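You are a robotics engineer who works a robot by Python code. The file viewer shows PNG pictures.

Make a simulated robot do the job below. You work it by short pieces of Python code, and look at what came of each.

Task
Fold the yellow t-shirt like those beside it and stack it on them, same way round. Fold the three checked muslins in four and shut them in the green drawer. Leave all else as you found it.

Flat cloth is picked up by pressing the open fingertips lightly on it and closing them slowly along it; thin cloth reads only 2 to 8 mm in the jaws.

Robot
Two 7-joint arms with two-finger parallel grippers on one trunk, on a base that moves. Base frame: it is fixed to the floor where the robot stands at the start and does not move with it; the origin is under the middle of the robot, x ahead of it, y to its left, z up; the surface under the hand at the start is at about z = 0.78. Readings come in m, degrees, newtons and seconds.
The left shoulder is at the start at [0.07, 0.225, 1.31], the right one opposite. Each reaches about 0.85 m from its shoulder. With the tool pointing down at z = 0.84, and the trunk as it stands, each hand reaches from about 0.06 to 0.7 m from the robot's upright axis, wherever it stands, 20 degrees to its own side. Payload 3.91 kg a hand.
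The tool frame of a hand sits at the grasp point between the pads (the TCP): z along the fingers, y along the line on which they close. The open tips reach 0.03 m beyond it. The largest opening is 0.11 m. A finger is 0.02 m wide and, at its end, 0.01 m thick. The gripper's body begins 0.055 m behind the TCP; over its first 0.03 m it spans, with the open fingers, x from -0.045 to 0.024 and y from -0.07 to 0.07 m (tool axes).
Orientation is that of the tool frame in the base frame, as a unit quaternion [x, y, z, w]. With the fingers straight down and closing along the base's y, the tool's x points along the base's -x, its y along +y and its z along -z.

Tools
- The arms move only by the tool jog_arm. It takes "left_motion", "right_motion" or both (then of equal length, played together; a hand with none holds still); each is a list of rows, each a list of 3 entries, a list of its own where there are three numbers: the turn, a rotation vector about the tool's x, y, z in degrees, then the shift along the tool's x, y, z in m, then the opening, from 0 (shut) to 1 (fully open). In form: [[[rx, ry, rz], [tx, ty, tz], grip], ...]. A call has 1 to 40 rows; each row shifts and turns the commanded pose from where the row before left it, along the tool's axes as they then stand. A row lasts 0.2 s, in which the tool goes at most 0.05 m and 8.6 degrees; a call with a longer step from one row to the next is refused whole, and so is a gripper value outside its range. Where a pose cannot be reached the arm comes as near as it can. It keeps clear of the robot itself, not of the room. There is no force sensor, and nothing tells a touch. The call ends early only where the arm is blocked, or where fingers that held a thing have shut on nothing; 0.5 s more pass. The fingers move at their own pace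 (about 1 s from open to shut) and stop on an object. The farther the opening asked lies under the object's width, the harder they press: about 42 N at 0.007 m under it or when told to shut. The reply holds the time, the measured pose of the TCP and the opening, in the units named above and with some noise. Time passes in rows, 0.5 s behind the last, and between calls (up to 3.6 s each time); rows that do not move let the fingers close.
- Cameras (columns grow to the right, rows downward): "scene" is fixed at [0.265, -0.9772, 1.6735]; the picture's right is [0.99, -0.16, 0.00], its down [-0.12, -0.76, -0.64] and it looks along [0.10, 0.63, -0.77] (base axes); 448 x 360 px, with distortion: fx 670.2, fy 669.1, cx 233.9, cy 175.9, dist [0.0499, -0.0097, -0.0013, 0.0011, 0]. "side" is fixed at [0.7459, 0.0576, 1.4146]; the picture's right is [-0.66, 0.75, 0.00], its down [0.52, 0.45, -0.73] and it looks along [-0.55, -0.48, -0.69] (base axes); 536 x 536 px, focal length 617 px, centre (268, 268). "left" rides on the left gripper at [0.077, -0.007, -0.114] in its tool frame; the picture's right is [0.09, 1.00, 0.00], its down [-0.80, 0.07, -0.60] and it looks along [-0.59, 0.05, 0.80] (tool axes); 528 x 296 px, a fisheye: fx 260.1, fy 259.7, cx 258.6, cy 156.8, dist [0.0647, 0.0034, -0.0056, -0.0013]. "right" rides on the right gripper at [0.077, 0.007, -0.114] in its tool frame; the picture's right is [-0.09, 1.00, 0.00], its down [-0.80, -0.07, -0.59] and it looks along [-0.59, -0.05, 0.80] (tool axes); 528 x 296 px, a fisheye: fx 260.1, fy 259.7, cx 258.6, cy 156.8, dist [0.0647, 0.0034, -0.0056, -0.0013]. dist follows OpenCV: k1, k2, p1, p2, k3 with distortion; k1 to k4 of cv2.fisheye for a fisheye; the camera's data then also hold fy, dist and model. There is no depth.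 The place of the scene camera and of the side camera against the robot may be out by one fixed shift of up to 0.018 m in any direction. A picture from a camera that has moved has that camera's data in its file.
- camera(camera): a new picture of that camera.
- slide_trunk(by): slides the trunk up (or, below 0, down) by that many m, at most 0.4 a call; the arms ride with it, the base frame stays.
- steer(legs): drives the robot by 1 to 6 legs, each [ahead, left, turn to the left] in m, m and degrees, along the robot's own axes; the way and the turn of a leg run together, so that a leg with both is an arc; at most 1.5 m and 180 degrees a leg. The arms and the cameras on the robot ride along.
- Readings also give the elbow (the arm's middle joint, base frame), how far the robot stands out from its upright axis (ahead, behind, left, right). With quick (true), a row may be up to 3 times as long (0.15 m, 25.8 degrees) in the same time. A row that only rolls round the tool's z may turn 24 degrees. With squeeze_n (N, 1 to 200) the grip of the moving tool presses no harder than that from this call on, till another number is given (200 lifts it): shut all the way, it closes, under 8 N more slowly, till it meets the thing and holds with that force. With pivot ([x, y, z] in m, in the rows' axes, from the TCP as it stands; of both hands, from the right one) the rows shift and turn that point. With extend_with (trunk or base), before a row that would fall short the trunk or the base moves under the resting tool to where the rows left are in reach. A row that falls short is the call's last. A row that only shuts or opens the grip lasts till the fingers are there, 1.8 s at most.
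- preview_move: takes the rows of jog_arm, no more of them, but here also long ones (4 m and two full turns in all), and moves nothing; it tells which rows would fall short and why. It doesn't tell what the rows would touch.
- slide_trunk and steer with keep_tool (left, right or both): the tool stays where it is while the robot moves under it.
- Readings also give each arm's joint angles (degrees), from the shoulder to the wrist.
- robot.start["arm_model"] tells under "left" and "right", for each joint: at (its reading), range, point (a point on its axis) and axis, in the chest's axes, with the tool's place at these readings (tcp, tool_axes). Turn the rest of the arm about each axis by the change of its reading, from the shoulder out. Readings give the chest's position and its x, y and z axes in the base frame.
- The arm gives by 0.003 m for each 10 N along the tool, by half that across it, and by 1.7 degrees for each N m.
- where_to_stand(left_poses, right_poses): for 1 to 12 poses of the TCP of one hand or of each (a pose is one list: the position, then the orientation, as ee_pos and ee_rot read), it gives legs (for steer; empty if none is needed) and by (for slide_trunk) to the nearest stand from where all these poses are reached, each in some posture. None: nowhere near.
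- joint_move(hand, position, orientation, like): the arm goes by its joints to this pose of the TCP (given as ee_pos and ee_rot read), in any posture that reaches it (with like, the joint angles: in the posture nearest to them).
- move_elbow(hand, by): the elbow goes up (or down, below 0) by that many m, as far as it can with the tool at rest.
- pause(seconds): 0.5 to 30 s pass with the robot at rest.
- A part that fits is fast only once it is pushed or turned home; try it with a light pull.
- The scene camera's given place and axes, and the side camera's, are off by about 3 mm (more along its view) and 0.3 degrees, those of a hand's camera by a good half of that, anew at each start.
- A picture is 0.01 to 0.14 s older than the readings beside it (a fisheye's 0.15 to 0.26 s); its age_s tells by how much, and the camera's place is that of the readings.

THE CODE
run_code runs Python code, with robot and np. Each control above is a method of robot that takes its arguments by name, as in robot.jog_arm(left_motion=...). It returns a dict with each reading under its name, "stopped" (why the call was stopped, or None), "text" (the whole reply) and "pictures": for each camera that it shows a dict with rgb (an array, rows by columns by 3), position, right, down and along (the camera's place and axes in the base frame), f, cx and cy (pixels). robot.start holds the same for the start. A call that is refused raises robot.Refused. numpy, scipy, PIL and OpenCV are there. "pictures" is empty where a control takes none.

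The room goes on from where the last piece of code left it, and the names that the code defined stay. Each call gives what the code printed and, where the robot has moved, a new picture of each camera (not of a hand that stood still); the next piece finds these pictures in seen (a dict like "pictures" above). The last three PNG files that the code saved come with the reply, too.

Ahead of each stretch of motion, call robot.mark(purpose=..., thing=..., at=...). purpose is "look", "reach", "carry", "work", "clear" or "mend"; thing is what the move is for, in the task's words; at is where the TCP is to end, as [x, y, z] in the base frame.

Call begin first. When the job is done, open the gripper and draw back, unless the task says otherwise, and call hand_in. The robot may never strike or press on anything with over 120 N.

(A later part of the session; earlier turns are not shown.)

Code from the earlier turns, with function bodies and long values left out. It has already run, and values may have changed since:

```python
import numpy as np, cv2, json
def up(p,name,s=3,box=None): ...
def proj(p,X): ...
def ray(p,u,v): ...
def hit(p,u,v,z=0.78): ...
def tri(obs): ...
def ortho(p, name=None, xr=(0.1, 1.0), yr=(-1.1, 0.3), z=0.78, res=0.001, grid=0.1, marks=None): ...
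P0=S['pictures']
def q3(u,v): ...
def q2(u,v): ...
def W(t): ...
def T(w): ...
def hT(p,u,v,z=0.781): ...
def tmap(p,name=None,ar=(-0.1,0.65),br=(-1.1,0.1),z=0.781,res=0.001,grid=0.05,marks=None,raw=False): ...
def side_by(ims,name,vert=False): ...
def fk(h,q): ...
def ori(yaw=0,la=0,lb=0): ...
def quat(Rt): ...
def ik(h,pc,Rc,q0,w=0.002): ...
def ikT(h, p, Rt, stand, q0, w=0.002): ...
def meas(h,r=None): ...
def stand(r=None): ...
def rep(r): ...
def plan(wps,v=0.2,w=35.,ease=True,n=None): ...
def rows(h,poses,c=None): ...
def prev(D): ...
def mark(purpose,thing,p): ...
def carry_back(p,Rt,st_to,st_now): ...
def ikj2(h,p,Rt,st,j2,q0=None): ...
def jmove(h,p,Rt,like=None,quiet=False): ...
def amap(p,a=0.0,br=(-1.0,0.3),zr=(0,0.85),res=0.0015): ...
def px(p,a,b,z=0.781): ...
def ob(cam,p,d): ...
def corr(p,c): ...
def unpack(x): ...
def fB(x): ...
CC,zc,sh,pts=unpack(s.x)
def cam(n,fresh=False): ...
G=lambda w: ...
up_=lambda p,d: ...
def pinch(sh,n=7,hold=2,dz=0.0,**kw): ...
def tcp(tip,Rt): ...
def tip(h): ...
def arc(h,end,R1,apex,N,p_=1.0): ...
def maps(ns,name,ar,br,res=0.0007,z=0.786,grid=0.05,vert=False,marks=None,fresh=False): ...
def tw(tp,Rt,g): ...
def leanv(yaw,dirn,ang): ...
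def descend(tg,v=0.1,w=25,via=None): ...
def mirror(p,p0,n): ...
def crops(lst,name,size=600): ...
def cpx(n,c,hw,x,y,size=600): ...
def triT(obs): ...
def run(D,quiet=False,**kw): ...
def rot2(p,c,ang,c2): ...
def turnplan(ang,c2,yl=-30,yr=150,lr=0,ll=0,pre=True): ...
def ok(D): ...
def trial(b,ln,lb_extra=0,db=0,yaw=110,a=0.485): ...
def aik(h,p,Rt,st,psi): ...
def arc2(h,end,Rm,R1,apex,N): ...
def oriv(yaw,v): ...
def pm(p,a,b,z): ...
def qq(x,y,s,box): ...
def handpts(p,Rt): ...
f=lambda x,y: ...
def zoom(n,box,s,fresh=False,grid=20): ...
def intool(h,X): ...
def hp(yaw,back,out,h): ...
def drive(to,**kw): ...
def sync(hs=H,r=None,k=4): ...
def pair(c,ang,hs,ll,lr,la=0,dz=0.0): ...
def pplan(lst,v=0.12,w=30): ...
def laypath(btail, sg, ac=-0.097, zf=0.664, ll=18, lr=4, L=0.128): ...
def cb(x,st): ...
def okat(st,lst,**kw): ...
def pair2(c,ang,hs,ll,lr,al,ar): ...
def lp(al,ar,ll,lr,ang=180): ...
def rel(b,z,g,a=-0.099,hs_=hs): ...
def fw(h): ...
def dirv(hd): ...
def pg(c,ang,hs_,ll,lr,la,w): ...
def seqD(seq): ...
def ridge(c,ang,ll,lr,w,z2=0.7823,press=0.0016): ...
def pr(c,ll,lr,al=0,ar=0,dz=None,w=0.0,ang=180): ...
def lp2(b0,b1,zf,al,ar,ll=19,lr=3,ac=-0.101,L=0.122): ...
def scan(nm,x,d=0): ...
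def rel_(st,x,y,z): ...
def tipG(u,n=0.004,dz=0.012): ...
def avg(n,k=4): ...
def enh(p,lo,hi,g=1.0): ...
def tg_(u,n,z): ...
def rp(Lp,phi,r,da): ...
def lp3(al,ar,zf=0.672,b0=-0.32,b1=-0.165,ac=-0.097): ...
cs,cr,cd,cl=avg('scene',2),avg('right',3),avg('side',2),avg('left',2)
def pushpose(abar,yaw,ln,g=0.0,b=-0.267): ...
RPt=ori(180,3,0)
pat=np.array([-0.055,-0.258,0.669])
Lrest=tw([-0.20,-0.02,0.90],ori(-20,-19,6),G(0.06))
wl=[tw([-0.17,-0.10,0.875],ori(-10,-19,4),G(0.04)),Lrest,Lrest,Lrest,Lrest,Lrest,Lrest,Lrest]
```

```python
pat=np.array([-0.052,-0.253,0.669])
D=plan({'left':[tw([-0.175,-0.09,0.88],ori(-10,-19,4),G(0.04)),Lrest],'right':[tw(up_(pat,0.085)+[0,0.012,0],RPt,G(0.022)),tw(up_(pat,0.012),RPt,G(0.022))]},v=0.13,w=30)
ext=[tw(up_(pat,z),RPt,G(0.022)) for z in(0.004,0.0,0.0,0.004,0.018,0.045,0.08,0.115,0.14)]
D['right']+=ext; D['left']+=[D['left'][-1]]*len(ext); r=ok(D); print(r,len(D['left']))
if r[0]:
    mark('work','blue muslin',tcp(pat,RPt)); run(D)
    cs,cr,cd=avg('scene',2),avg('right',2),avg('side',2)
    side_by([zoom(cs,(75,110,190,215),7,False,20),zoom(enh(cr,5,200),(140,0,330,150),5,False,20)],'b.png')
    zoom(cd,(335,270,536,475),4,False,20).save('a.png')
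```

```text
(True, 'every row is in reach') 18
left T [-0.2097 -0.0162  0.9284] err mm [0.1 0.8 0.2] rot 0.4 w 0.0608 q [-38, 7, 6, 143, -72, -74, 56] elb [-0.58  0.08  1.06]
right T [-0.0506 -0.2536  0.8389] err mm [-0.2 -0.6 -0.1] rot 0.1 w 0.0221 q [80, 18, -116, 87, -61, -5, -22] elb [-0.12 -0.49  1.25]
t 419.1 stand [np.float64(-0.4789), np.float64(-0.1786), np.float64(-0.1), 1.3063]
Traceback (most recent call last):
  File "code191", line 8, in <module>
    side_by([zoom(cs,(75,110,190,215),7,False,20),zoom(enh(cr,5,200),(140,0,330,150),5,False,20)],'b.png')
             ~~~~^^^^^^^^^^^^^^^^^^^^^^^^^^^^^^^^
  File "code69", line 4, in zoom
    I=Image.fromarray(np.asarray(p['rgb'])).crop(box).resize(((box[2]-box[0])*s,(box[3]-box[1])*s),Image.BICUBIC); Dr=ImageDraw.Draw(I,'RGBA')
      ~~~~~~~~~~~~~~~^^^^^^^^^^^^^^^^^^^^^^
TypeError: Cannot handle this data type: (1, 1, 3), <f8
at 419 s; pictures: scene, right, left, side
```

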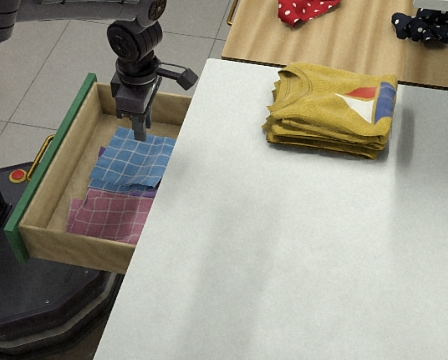

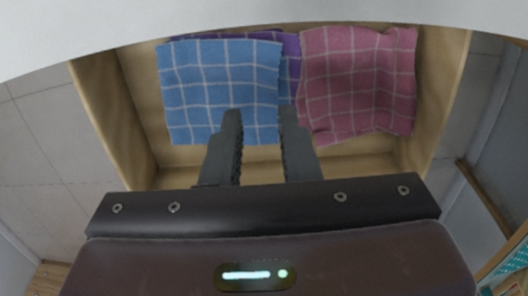

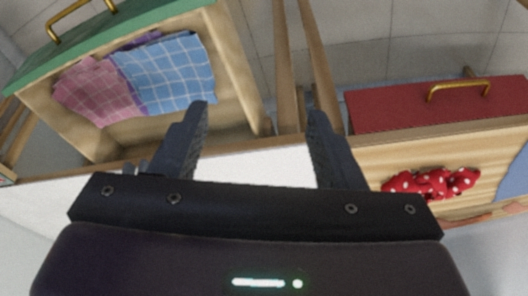

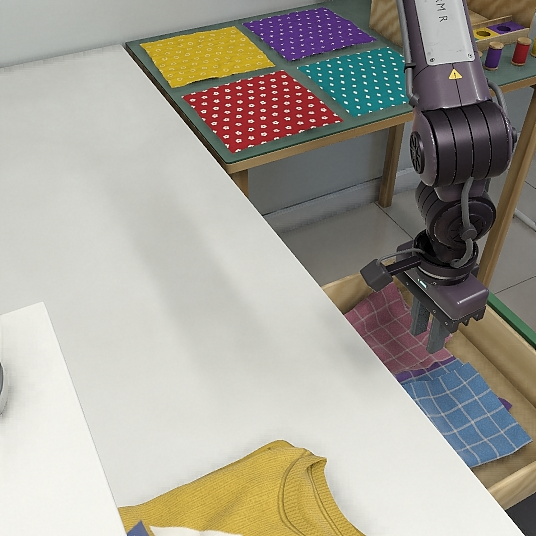

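```python
cs,cr,cd,cl=[enh(avg(n,2),0,230) for n in('scene','right','side','left')]
side_by([zoom(cs,(55,110,190,250),6,False,20),zoom(cr,(140,10,430,160),4,False,20)],'b.png')
side_by([zoom(cd,(335,270,536,475),4,False,20),zoom(cl,(30,0,240,140),5,False,20)],'a.png')
```

```text
at 419 s; pictures: b.png, a.png
```

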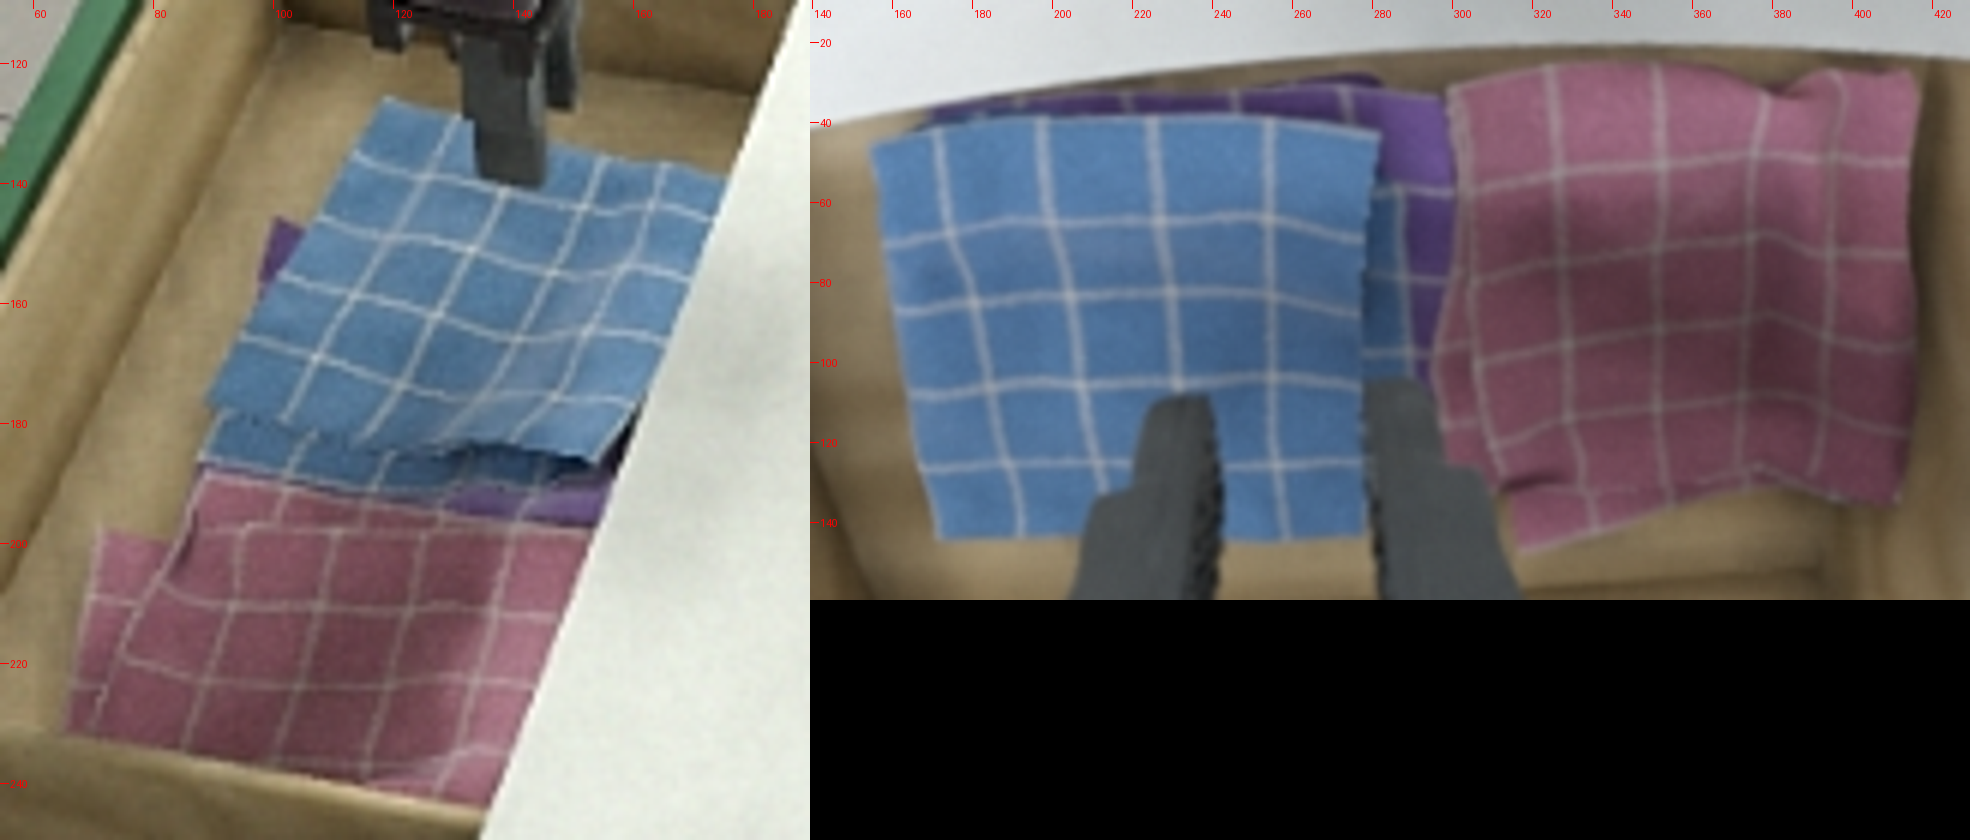

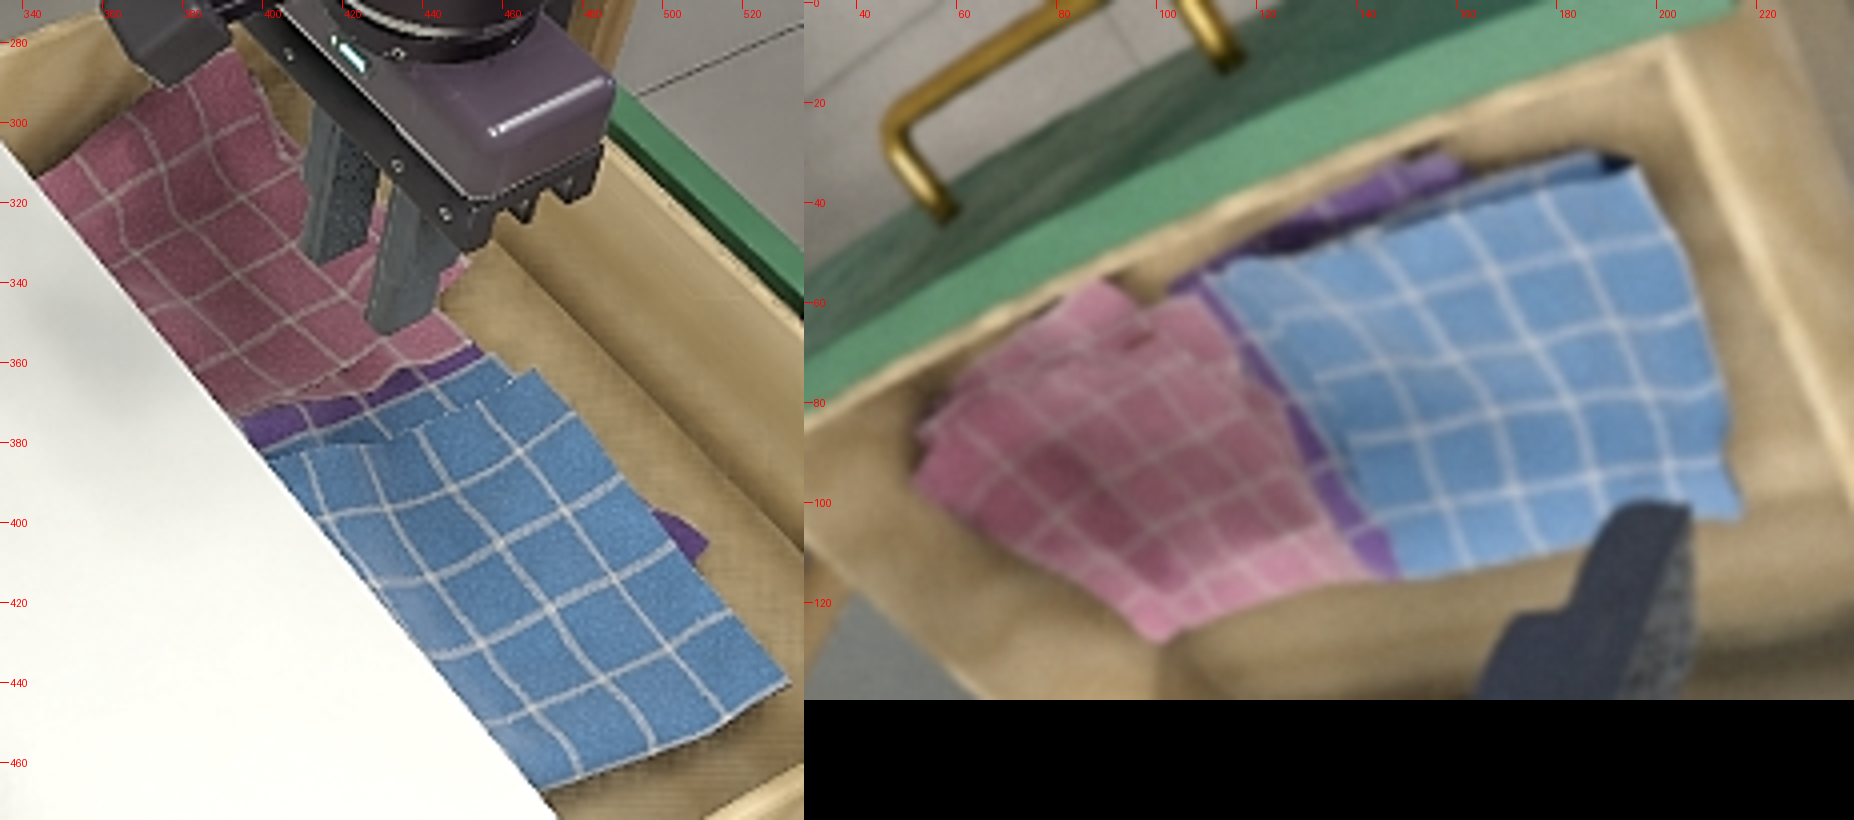

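```python
print('blue corner',triT([(cr,281.5,43),(cs,154,186.5),(cl,148,115)]))
side_by([zoom(cs,(15,120,75,195),9,False,10),zoom(cl,(35,0,135,60),9,False,10)],'a.png')
print('handle bend',triT([(cl,48,24),(cs,28,177)]),'foot',triT([(cl,58,43),(cs,36,180)]))
for z in(0.70,): print(hT(cs,28,176,z),hT(cs,49,138,z),hT(cs,39,157,z))
```

```text
blue corner (array([-0.0372, -0.2826,  0.6903]), array([0.0033, 0.0007, 0.0039]))
handle bend (array([-0.2733, -0.3203,  0.7025]), array([0.0008, 0.0008])) foot (array([-0.2463, -0.3267,  0.7082]), array([0.0053, 0.0053]))
[-0.2749 -0.316   0.7   ] [-0.2749 -0.2143  0.7   ] [-0.274  -0.2662  0.7   ]
at 419 s; pictures: a.png
```

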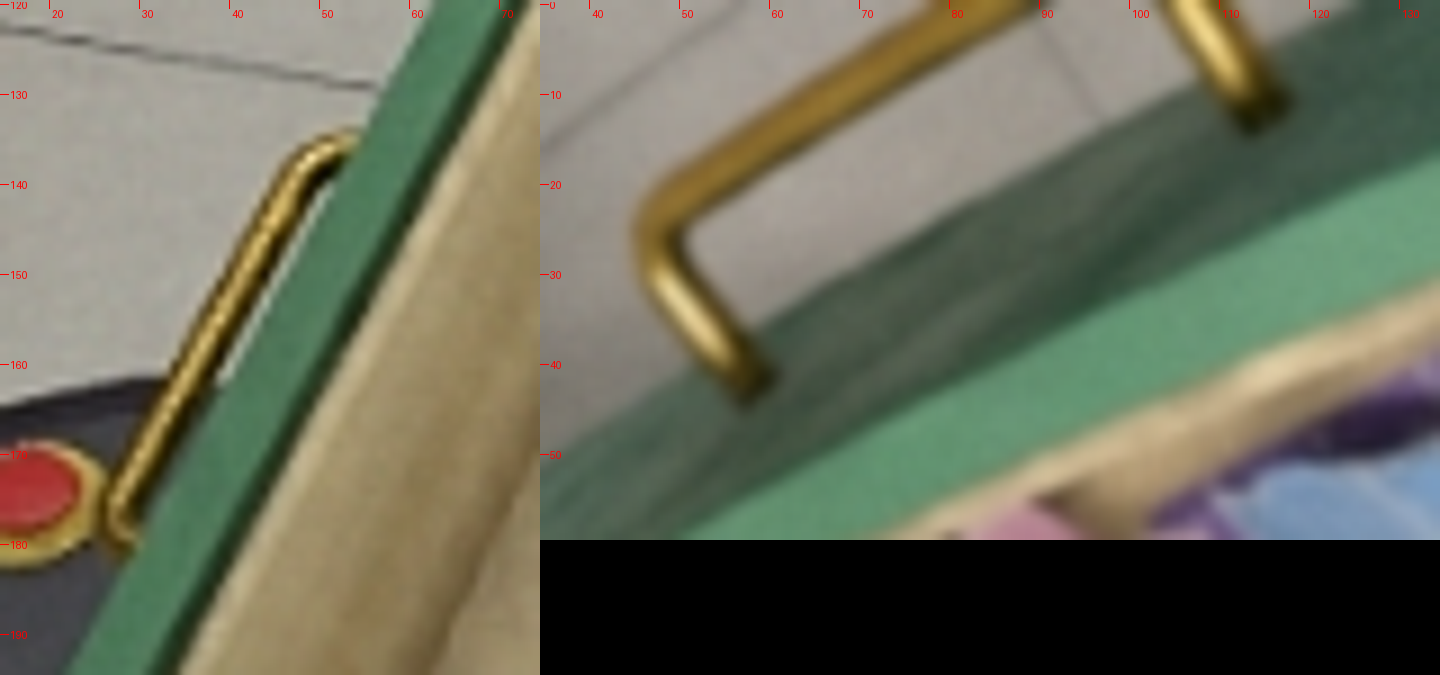

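```python
gP=G(0.02)
pp=pushpose(-0.293,180,20,gP)
D1=plan({'right':[tw([-0.19,-0.262,0.812],ori(180,-10,0),gP),(pp[0]+[0.004,0,0.085],pp[1],gP),(pp[0]+[-0.003,0,0.025],pp[1],gP),pushpose(-0.286,180,20,gP)]},v=0.16,w=30)
As=np.r_[-0.279,-0.272,-0.262,np.arange(-0.247,-0.07,0.018),-0.056,-0.046,-0.039,-0.035]
D2=[pushpose(a,180,20+12*np.clip((a+0.26)/0.2,0,1),gP) for a in As]
r=ok({'right':D1['right']+D2}); print(r,len(D1['right']),len(D2))
print(np.round([x[0]+0.03*x[1][:,2] for x in D1['right']],3)[:,[0,2]].tolist())
if r[0]:
    mark('reach','green drawer',D1['right'][-1][0]); run(D1,quiet=True)
    mark('work','green drawer',D2[-1][0]); run({'right':D2})
    side_by([zoom('scene',(100,40,260,300),3,True,20),zoom('left',(0,0,528,296),2,True,40)],'a.png')
```

```text
(True, 'every row is in reach') 13 17
[[-0.062, 0.809], [-0.09, 0.811], [-0.12, 0.811], [-0.149, 0.812], [-0.178, 0.812], [-0.207, 0.811], [-0.241, 0.803], [-0.273, 0.789], [-0.294, 0.772], [-0.301, 0.75], [-0.305, 0.717], [-0.3, 0.689], [-0.295, 0.68]]
left T [-0.2103 -0.0166  0.9284] err mm [-0.6  0.3  0.2] rot 0.3 w 0.0608 q [-38, 7, 6, 142, -72, -74, 56] elb [-0.58  0.08  1.06]
right T [-0.0635 -0.2675  0.702 ] err mm [-7.9 -0.5 -1.7] rot 0.8 w 0.019 q [58, 20, -128, 82, -14, -50, -44] elb [-0.17 -0.49  1.14]
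t 426.0 stand [np.float64(-0.4789), np.float64(-0.1785), np.float64(-0.1), 1.3066]
at 426 s; pictures: scene, right, side, a.png
```

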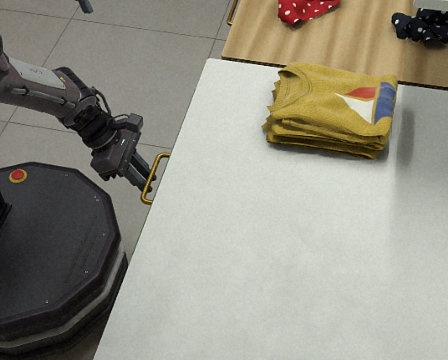

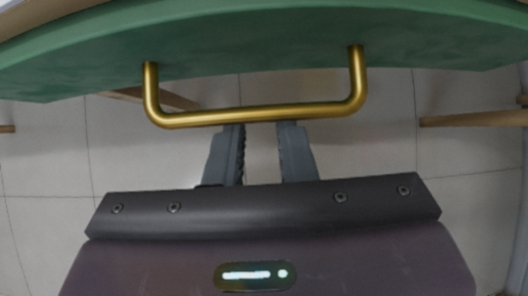

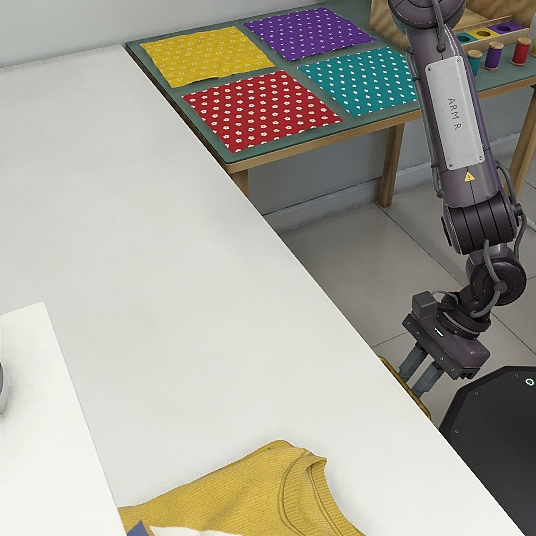

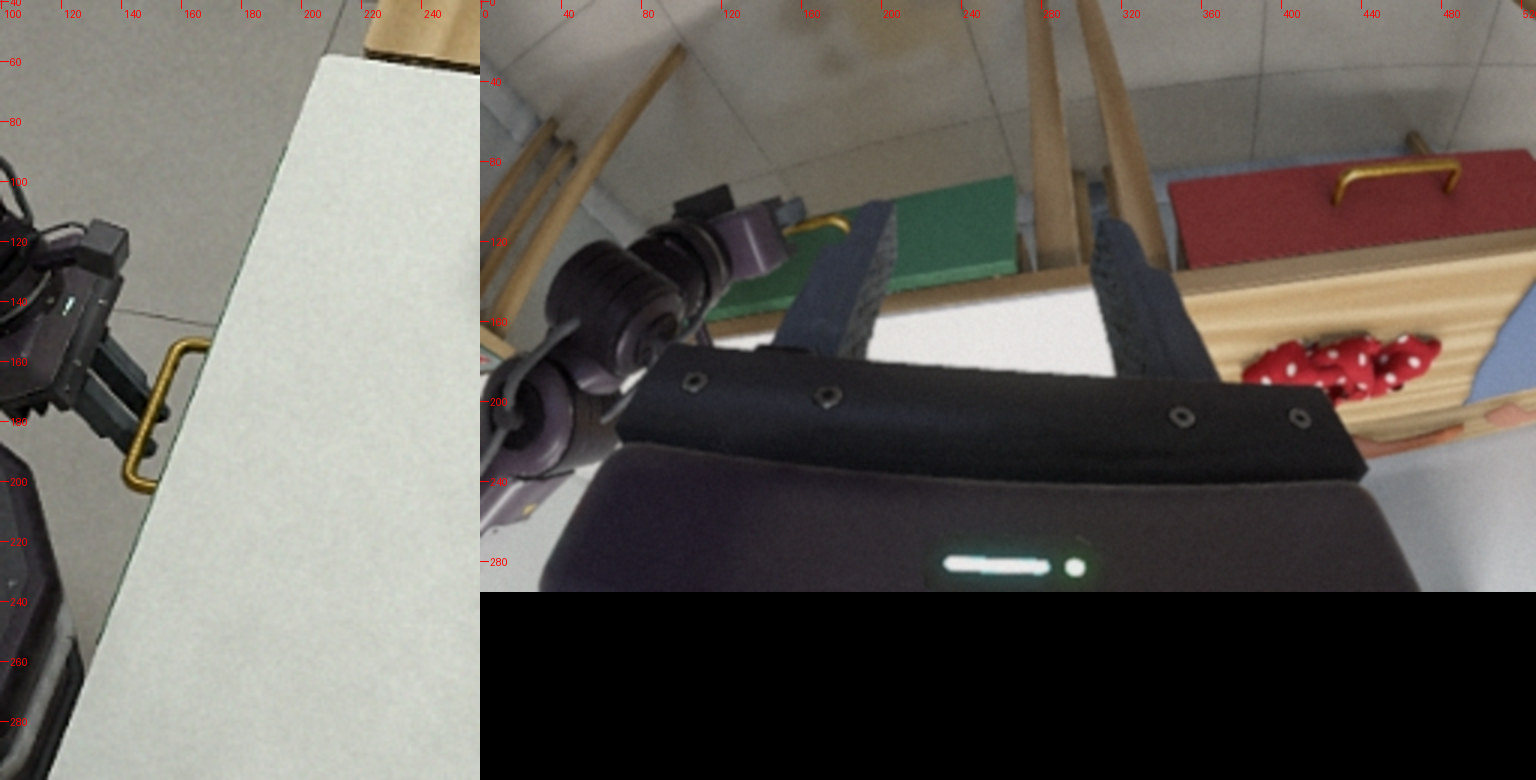

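```python
c0_=corr(P0['scene'],CC['scene']); cs=cam('scene',True); d0_=corr(P0['side'],CC['side']); cd=cam('side',True)
side_by([tmap(c,ar=(-0.09,0.0),br=(-0.36,-0.18),z=0.70,res=0.0004,grid=0.01) for c in(c0_,cs,d0_,cd)],'a.png')
side_by([zoom(c0_,(130,140,190,215),8,False,10),zoom(cs,(130,140,190,215),8,False,10)],'b.png')
```

```text
at 426 s; pictures: a.png, b.png
```

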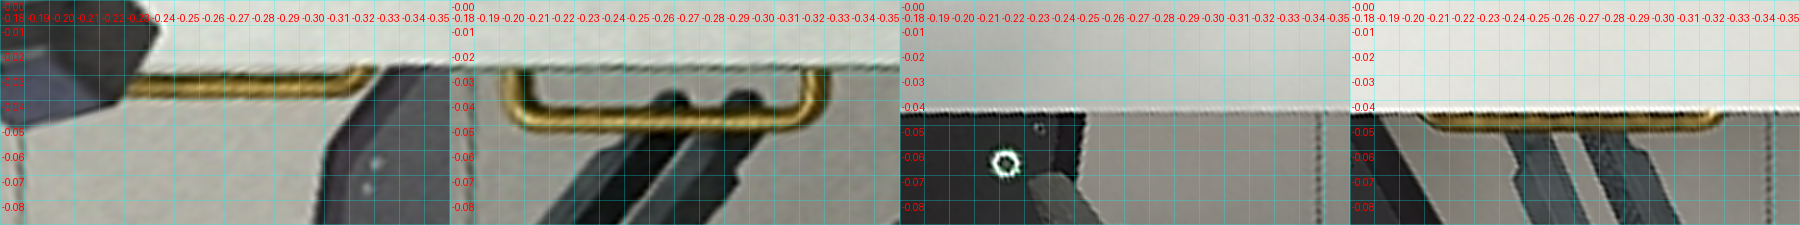

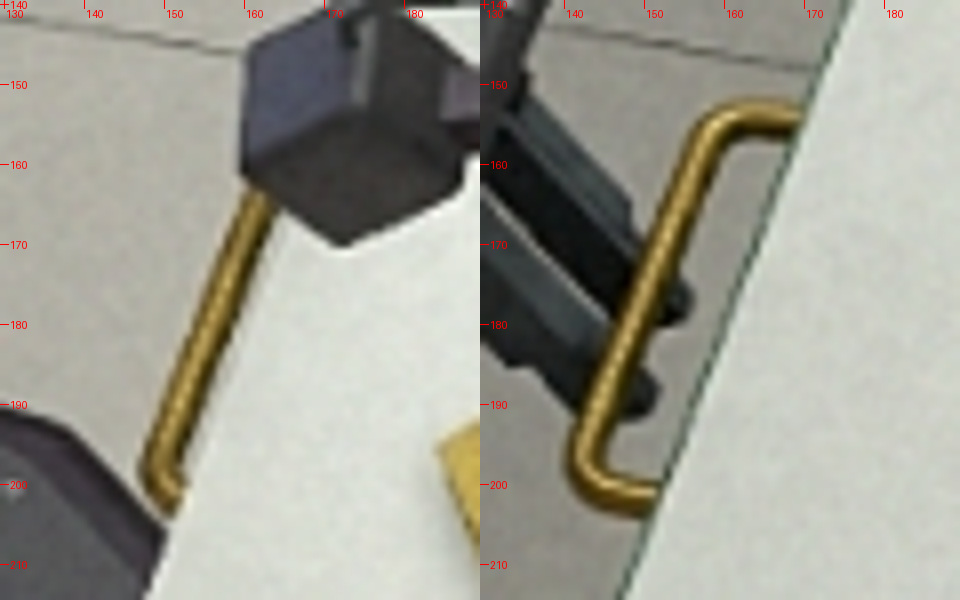

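```python
run({'right':[pushpose(a,180,32,gP) for a in(-0.032,-0.029)]})
cs=cam('scene',True)
side_by([tmap(c,ar=(-0.07,-0.01),br=(-0.36,-0.18),z=0.70,res=0.0003,grid=0.01) for c in(c0_,cs)],'a.png')
```

```text
left T [-0.2102 -0.0166  0.9284] err mm [-0.5  0.3  0.2] rot 0.3 w 0.0608 q [-38, 7, 6, 142, -72, -74, 56] elb [-0.58  0.08  1.06]
right T [-0.057  -0.2675  0.702 ] err mm [-7.5 -0.5 -1.7] rot 0.8 w 0.019 q [58, 20, -127, 81, -15, -49, -44] elb [-0.17 -0.49  1.14]
t 426.6 stand [np.float64(-0.4789), np.float64(-0.1786), np.float64(-0.1), 1.3066]
at 427 s; pictures: scene, right, side, a.png
```

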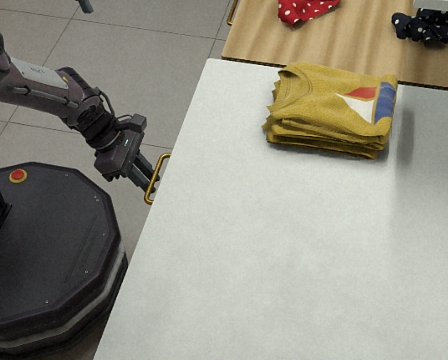

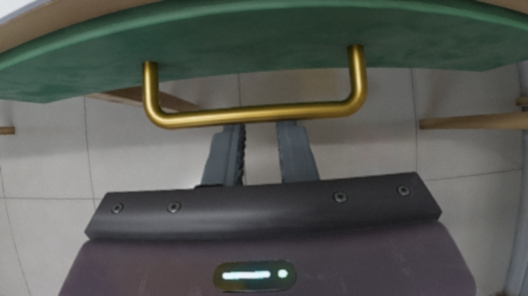

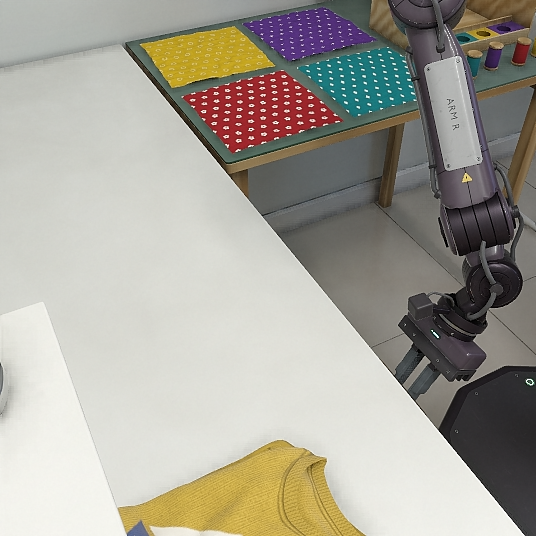

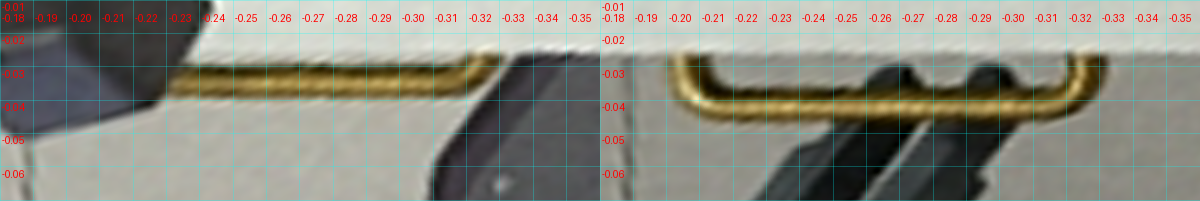

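```python
run({'right':[pushpose(a,180,32,gP) for a in(-0.0255,-0.0225,-0.021)]})
cs=cam('scene',True)
side_by([tmap(c,ar=(-0.07,-0.01),br=(-0.36,-0.18),z=0.70,res=0.0003,grid=0.01) for c in(c0_,cs)],'a.png')
```

```text
left T [-0.2102 -0.0167  0.9284] err mm [-0.5  0.2  0.2] rot 0.3 w 0.0608 q [-38, 7, 6, 142, -72, -74, 56] elb [-0.58  0.08  1.06]
right T [-0.0501 -0.2675  0.702 ] err mm [-8.5 -0.5 -1.7] rot 0.8 w 0.019 q [58, 20, -127, 80, -15, -48, -44] elb [-0.17 -0.49  1.14]
t 427.4 stand [np.float64(-0.4789), np.float64(-0.1786), np.float64(-0.1), 1.3066]
at 427 s; pictures: scene, right, side, a.png
```

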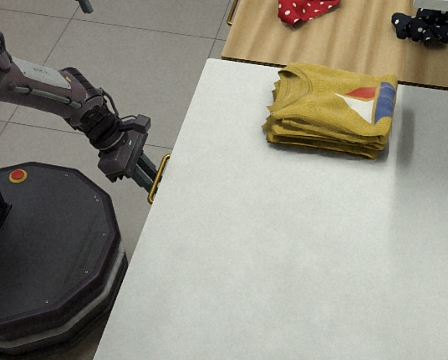

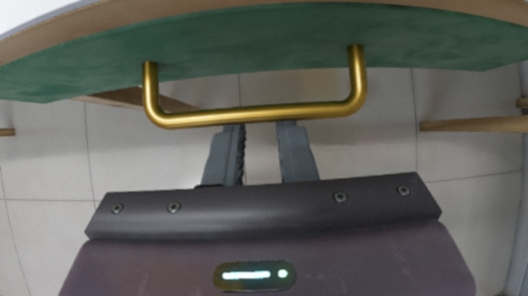

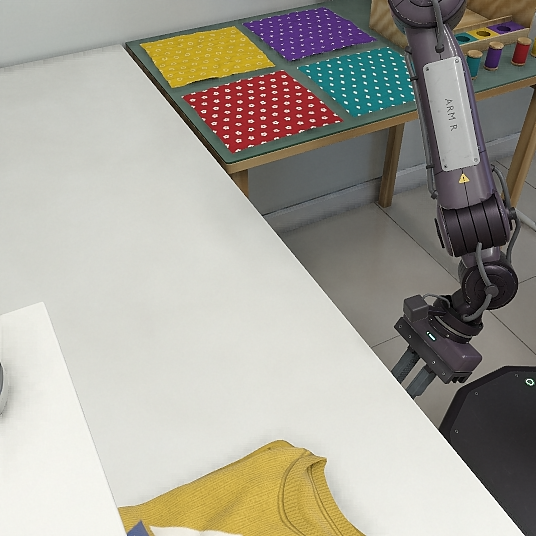

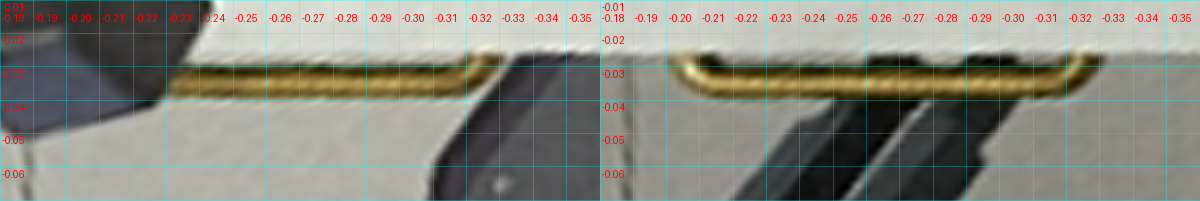

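```python
pb=pushpose(-0.075,180,30,G(0.03))
D=plan({'right':[pb,tw([-0.135,-0.285,0.76],ori(175,-22,0),G(0.06)),tw([-0.17,-0.33,0.88],ori(165,-12,0),1.0)],'left':[(None,None,G(0.07)),(None,None,G(0.09)),(None,None,1.0)]},v=0.16,w=30); r=ok(D); print(r)
if r[0]:
    mark('clear','green drawer',D['right'][-1][0]); run(D)
cs,cd=cam('scene',True),cam('side',True)
side_by([tmap(c,ar=(-0.07,-0.01),br=(-0.36,-0.18),z=0.70,res=0.0003,grid=0.01) for c in(c0_,cs)],'a.png')
side_by([zoom(c0_,(0,0,448,360),2,False,0),zoom(cs,(0,0,448,360),2,False,0)],'b.png')
side_by([zoom(d0_,(0,0,536,536),1,False,0),zoom(cd,(0,0,536,536),1,False,0),zoom(cs,(245,40,415,175),4,False,0)],'c.png')
```

```text
(True, 'every row is in reach')
left T [-0.2098 -0.0164  0.9281] err mm [-0.   0.5 -0.1] rot 0.2 w 0.1084 q [-38, 6, 6, 142, -73, -75, 55] elb [-0.58  0.08  1.06]
right T [-0.1767 -0.3301  0.9102] err mm [-0.5 -0.1  0.9] rot 0.3 w 0.11 q [66, 48, -100, 131, -77, -42, 6] elb [-0.21 -0.62  1.22]
t 430.7 stand [np.float64(-0.4789), np.float64(-0.1786), np.float64(-0.1), 1.306]
at 431 s; pictures: scene, right, left, side, a.png, b.png, c.png
```

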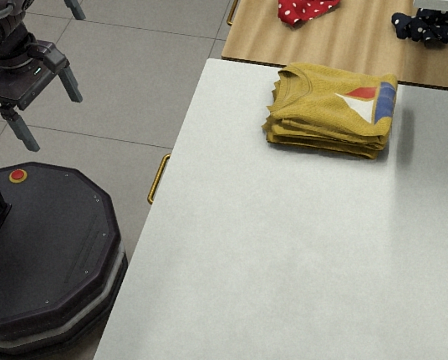

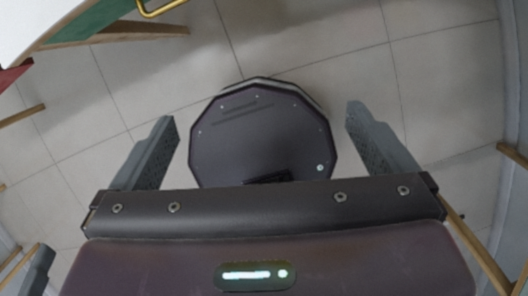

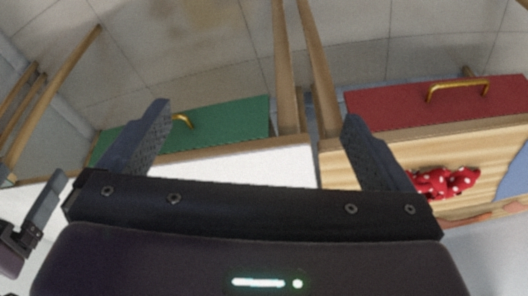

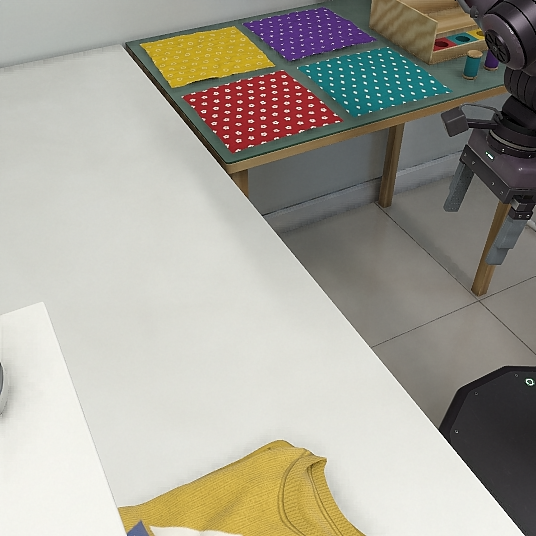

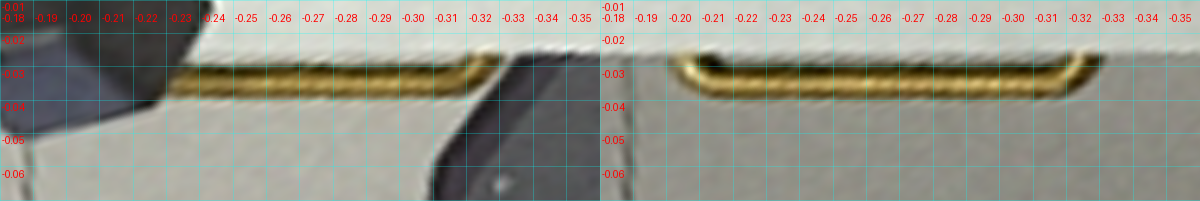

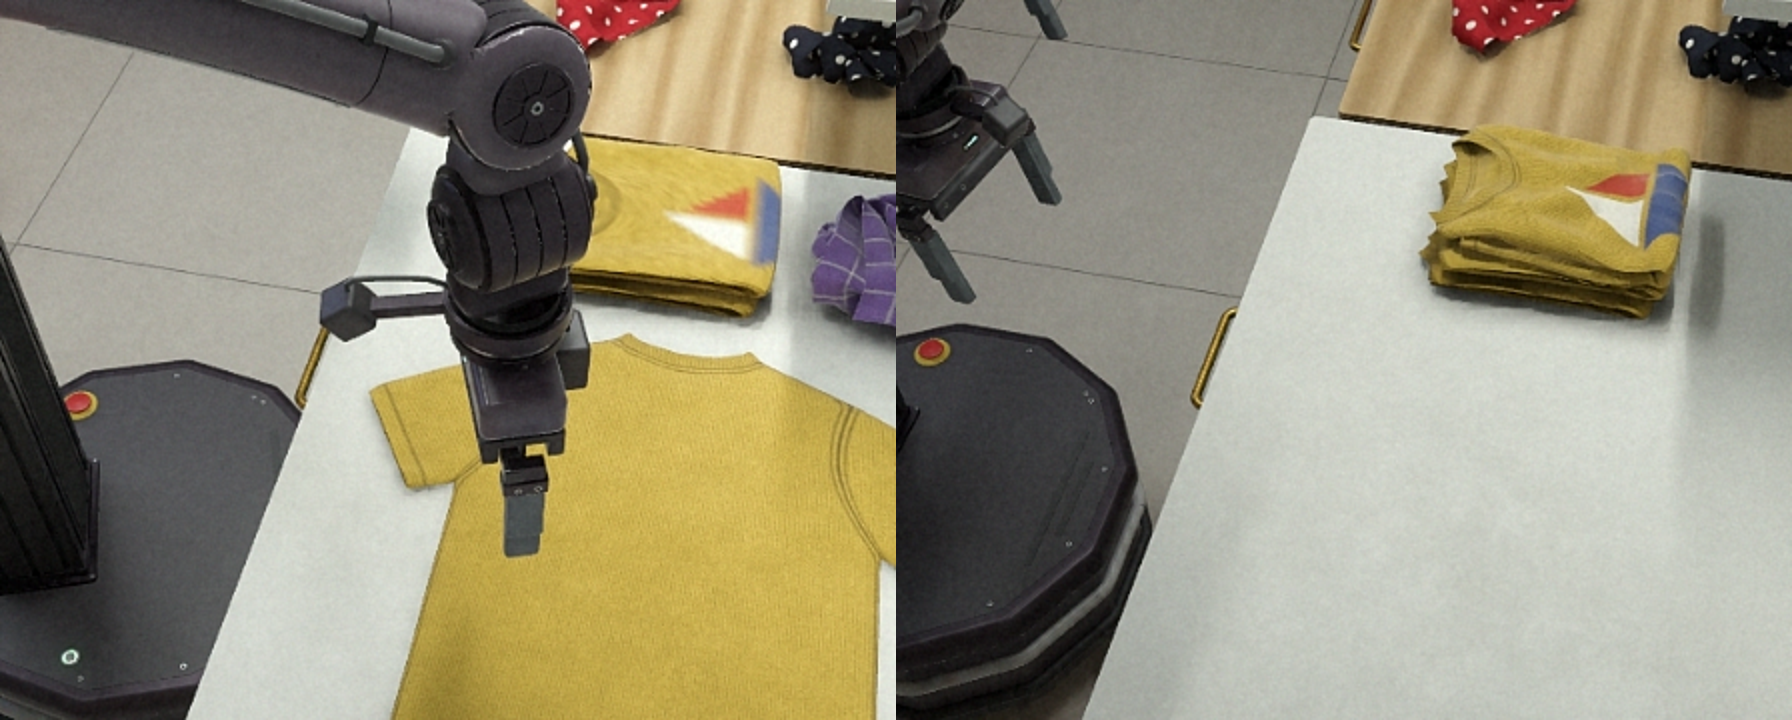

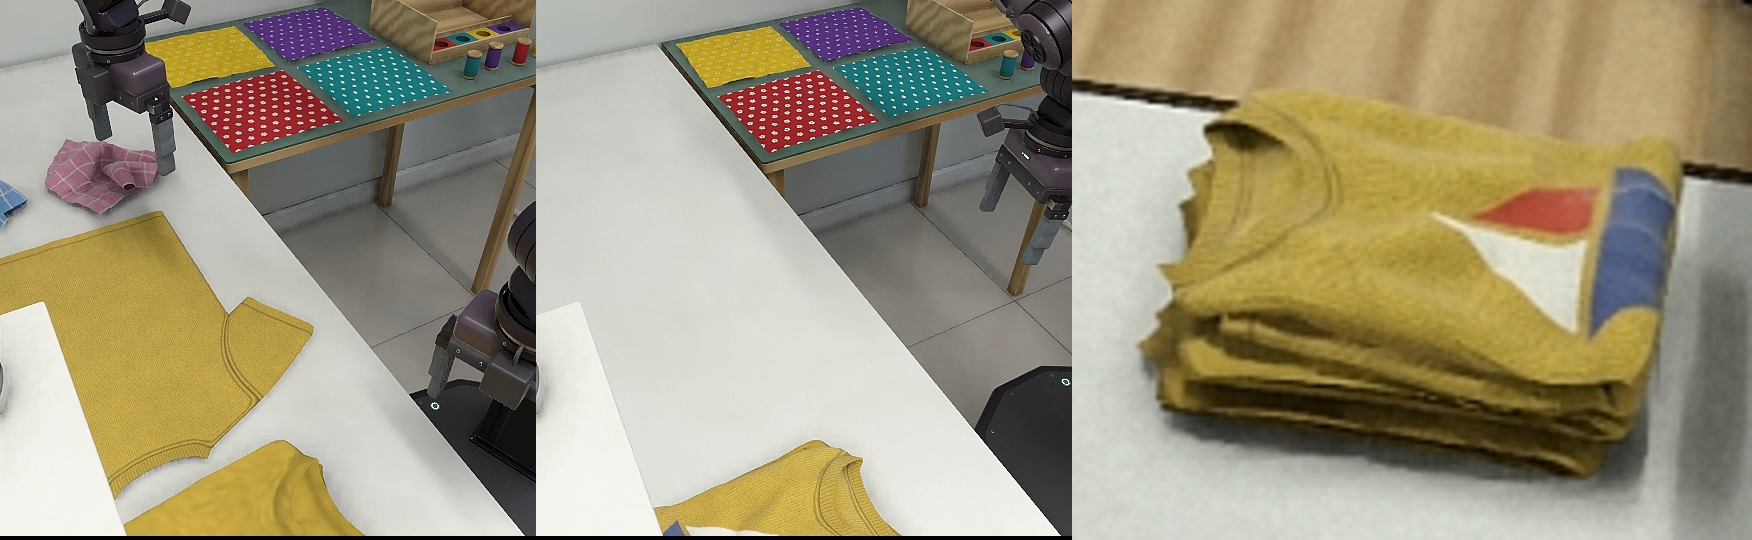

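Request:
hand_in()

```text
Handed in.
```

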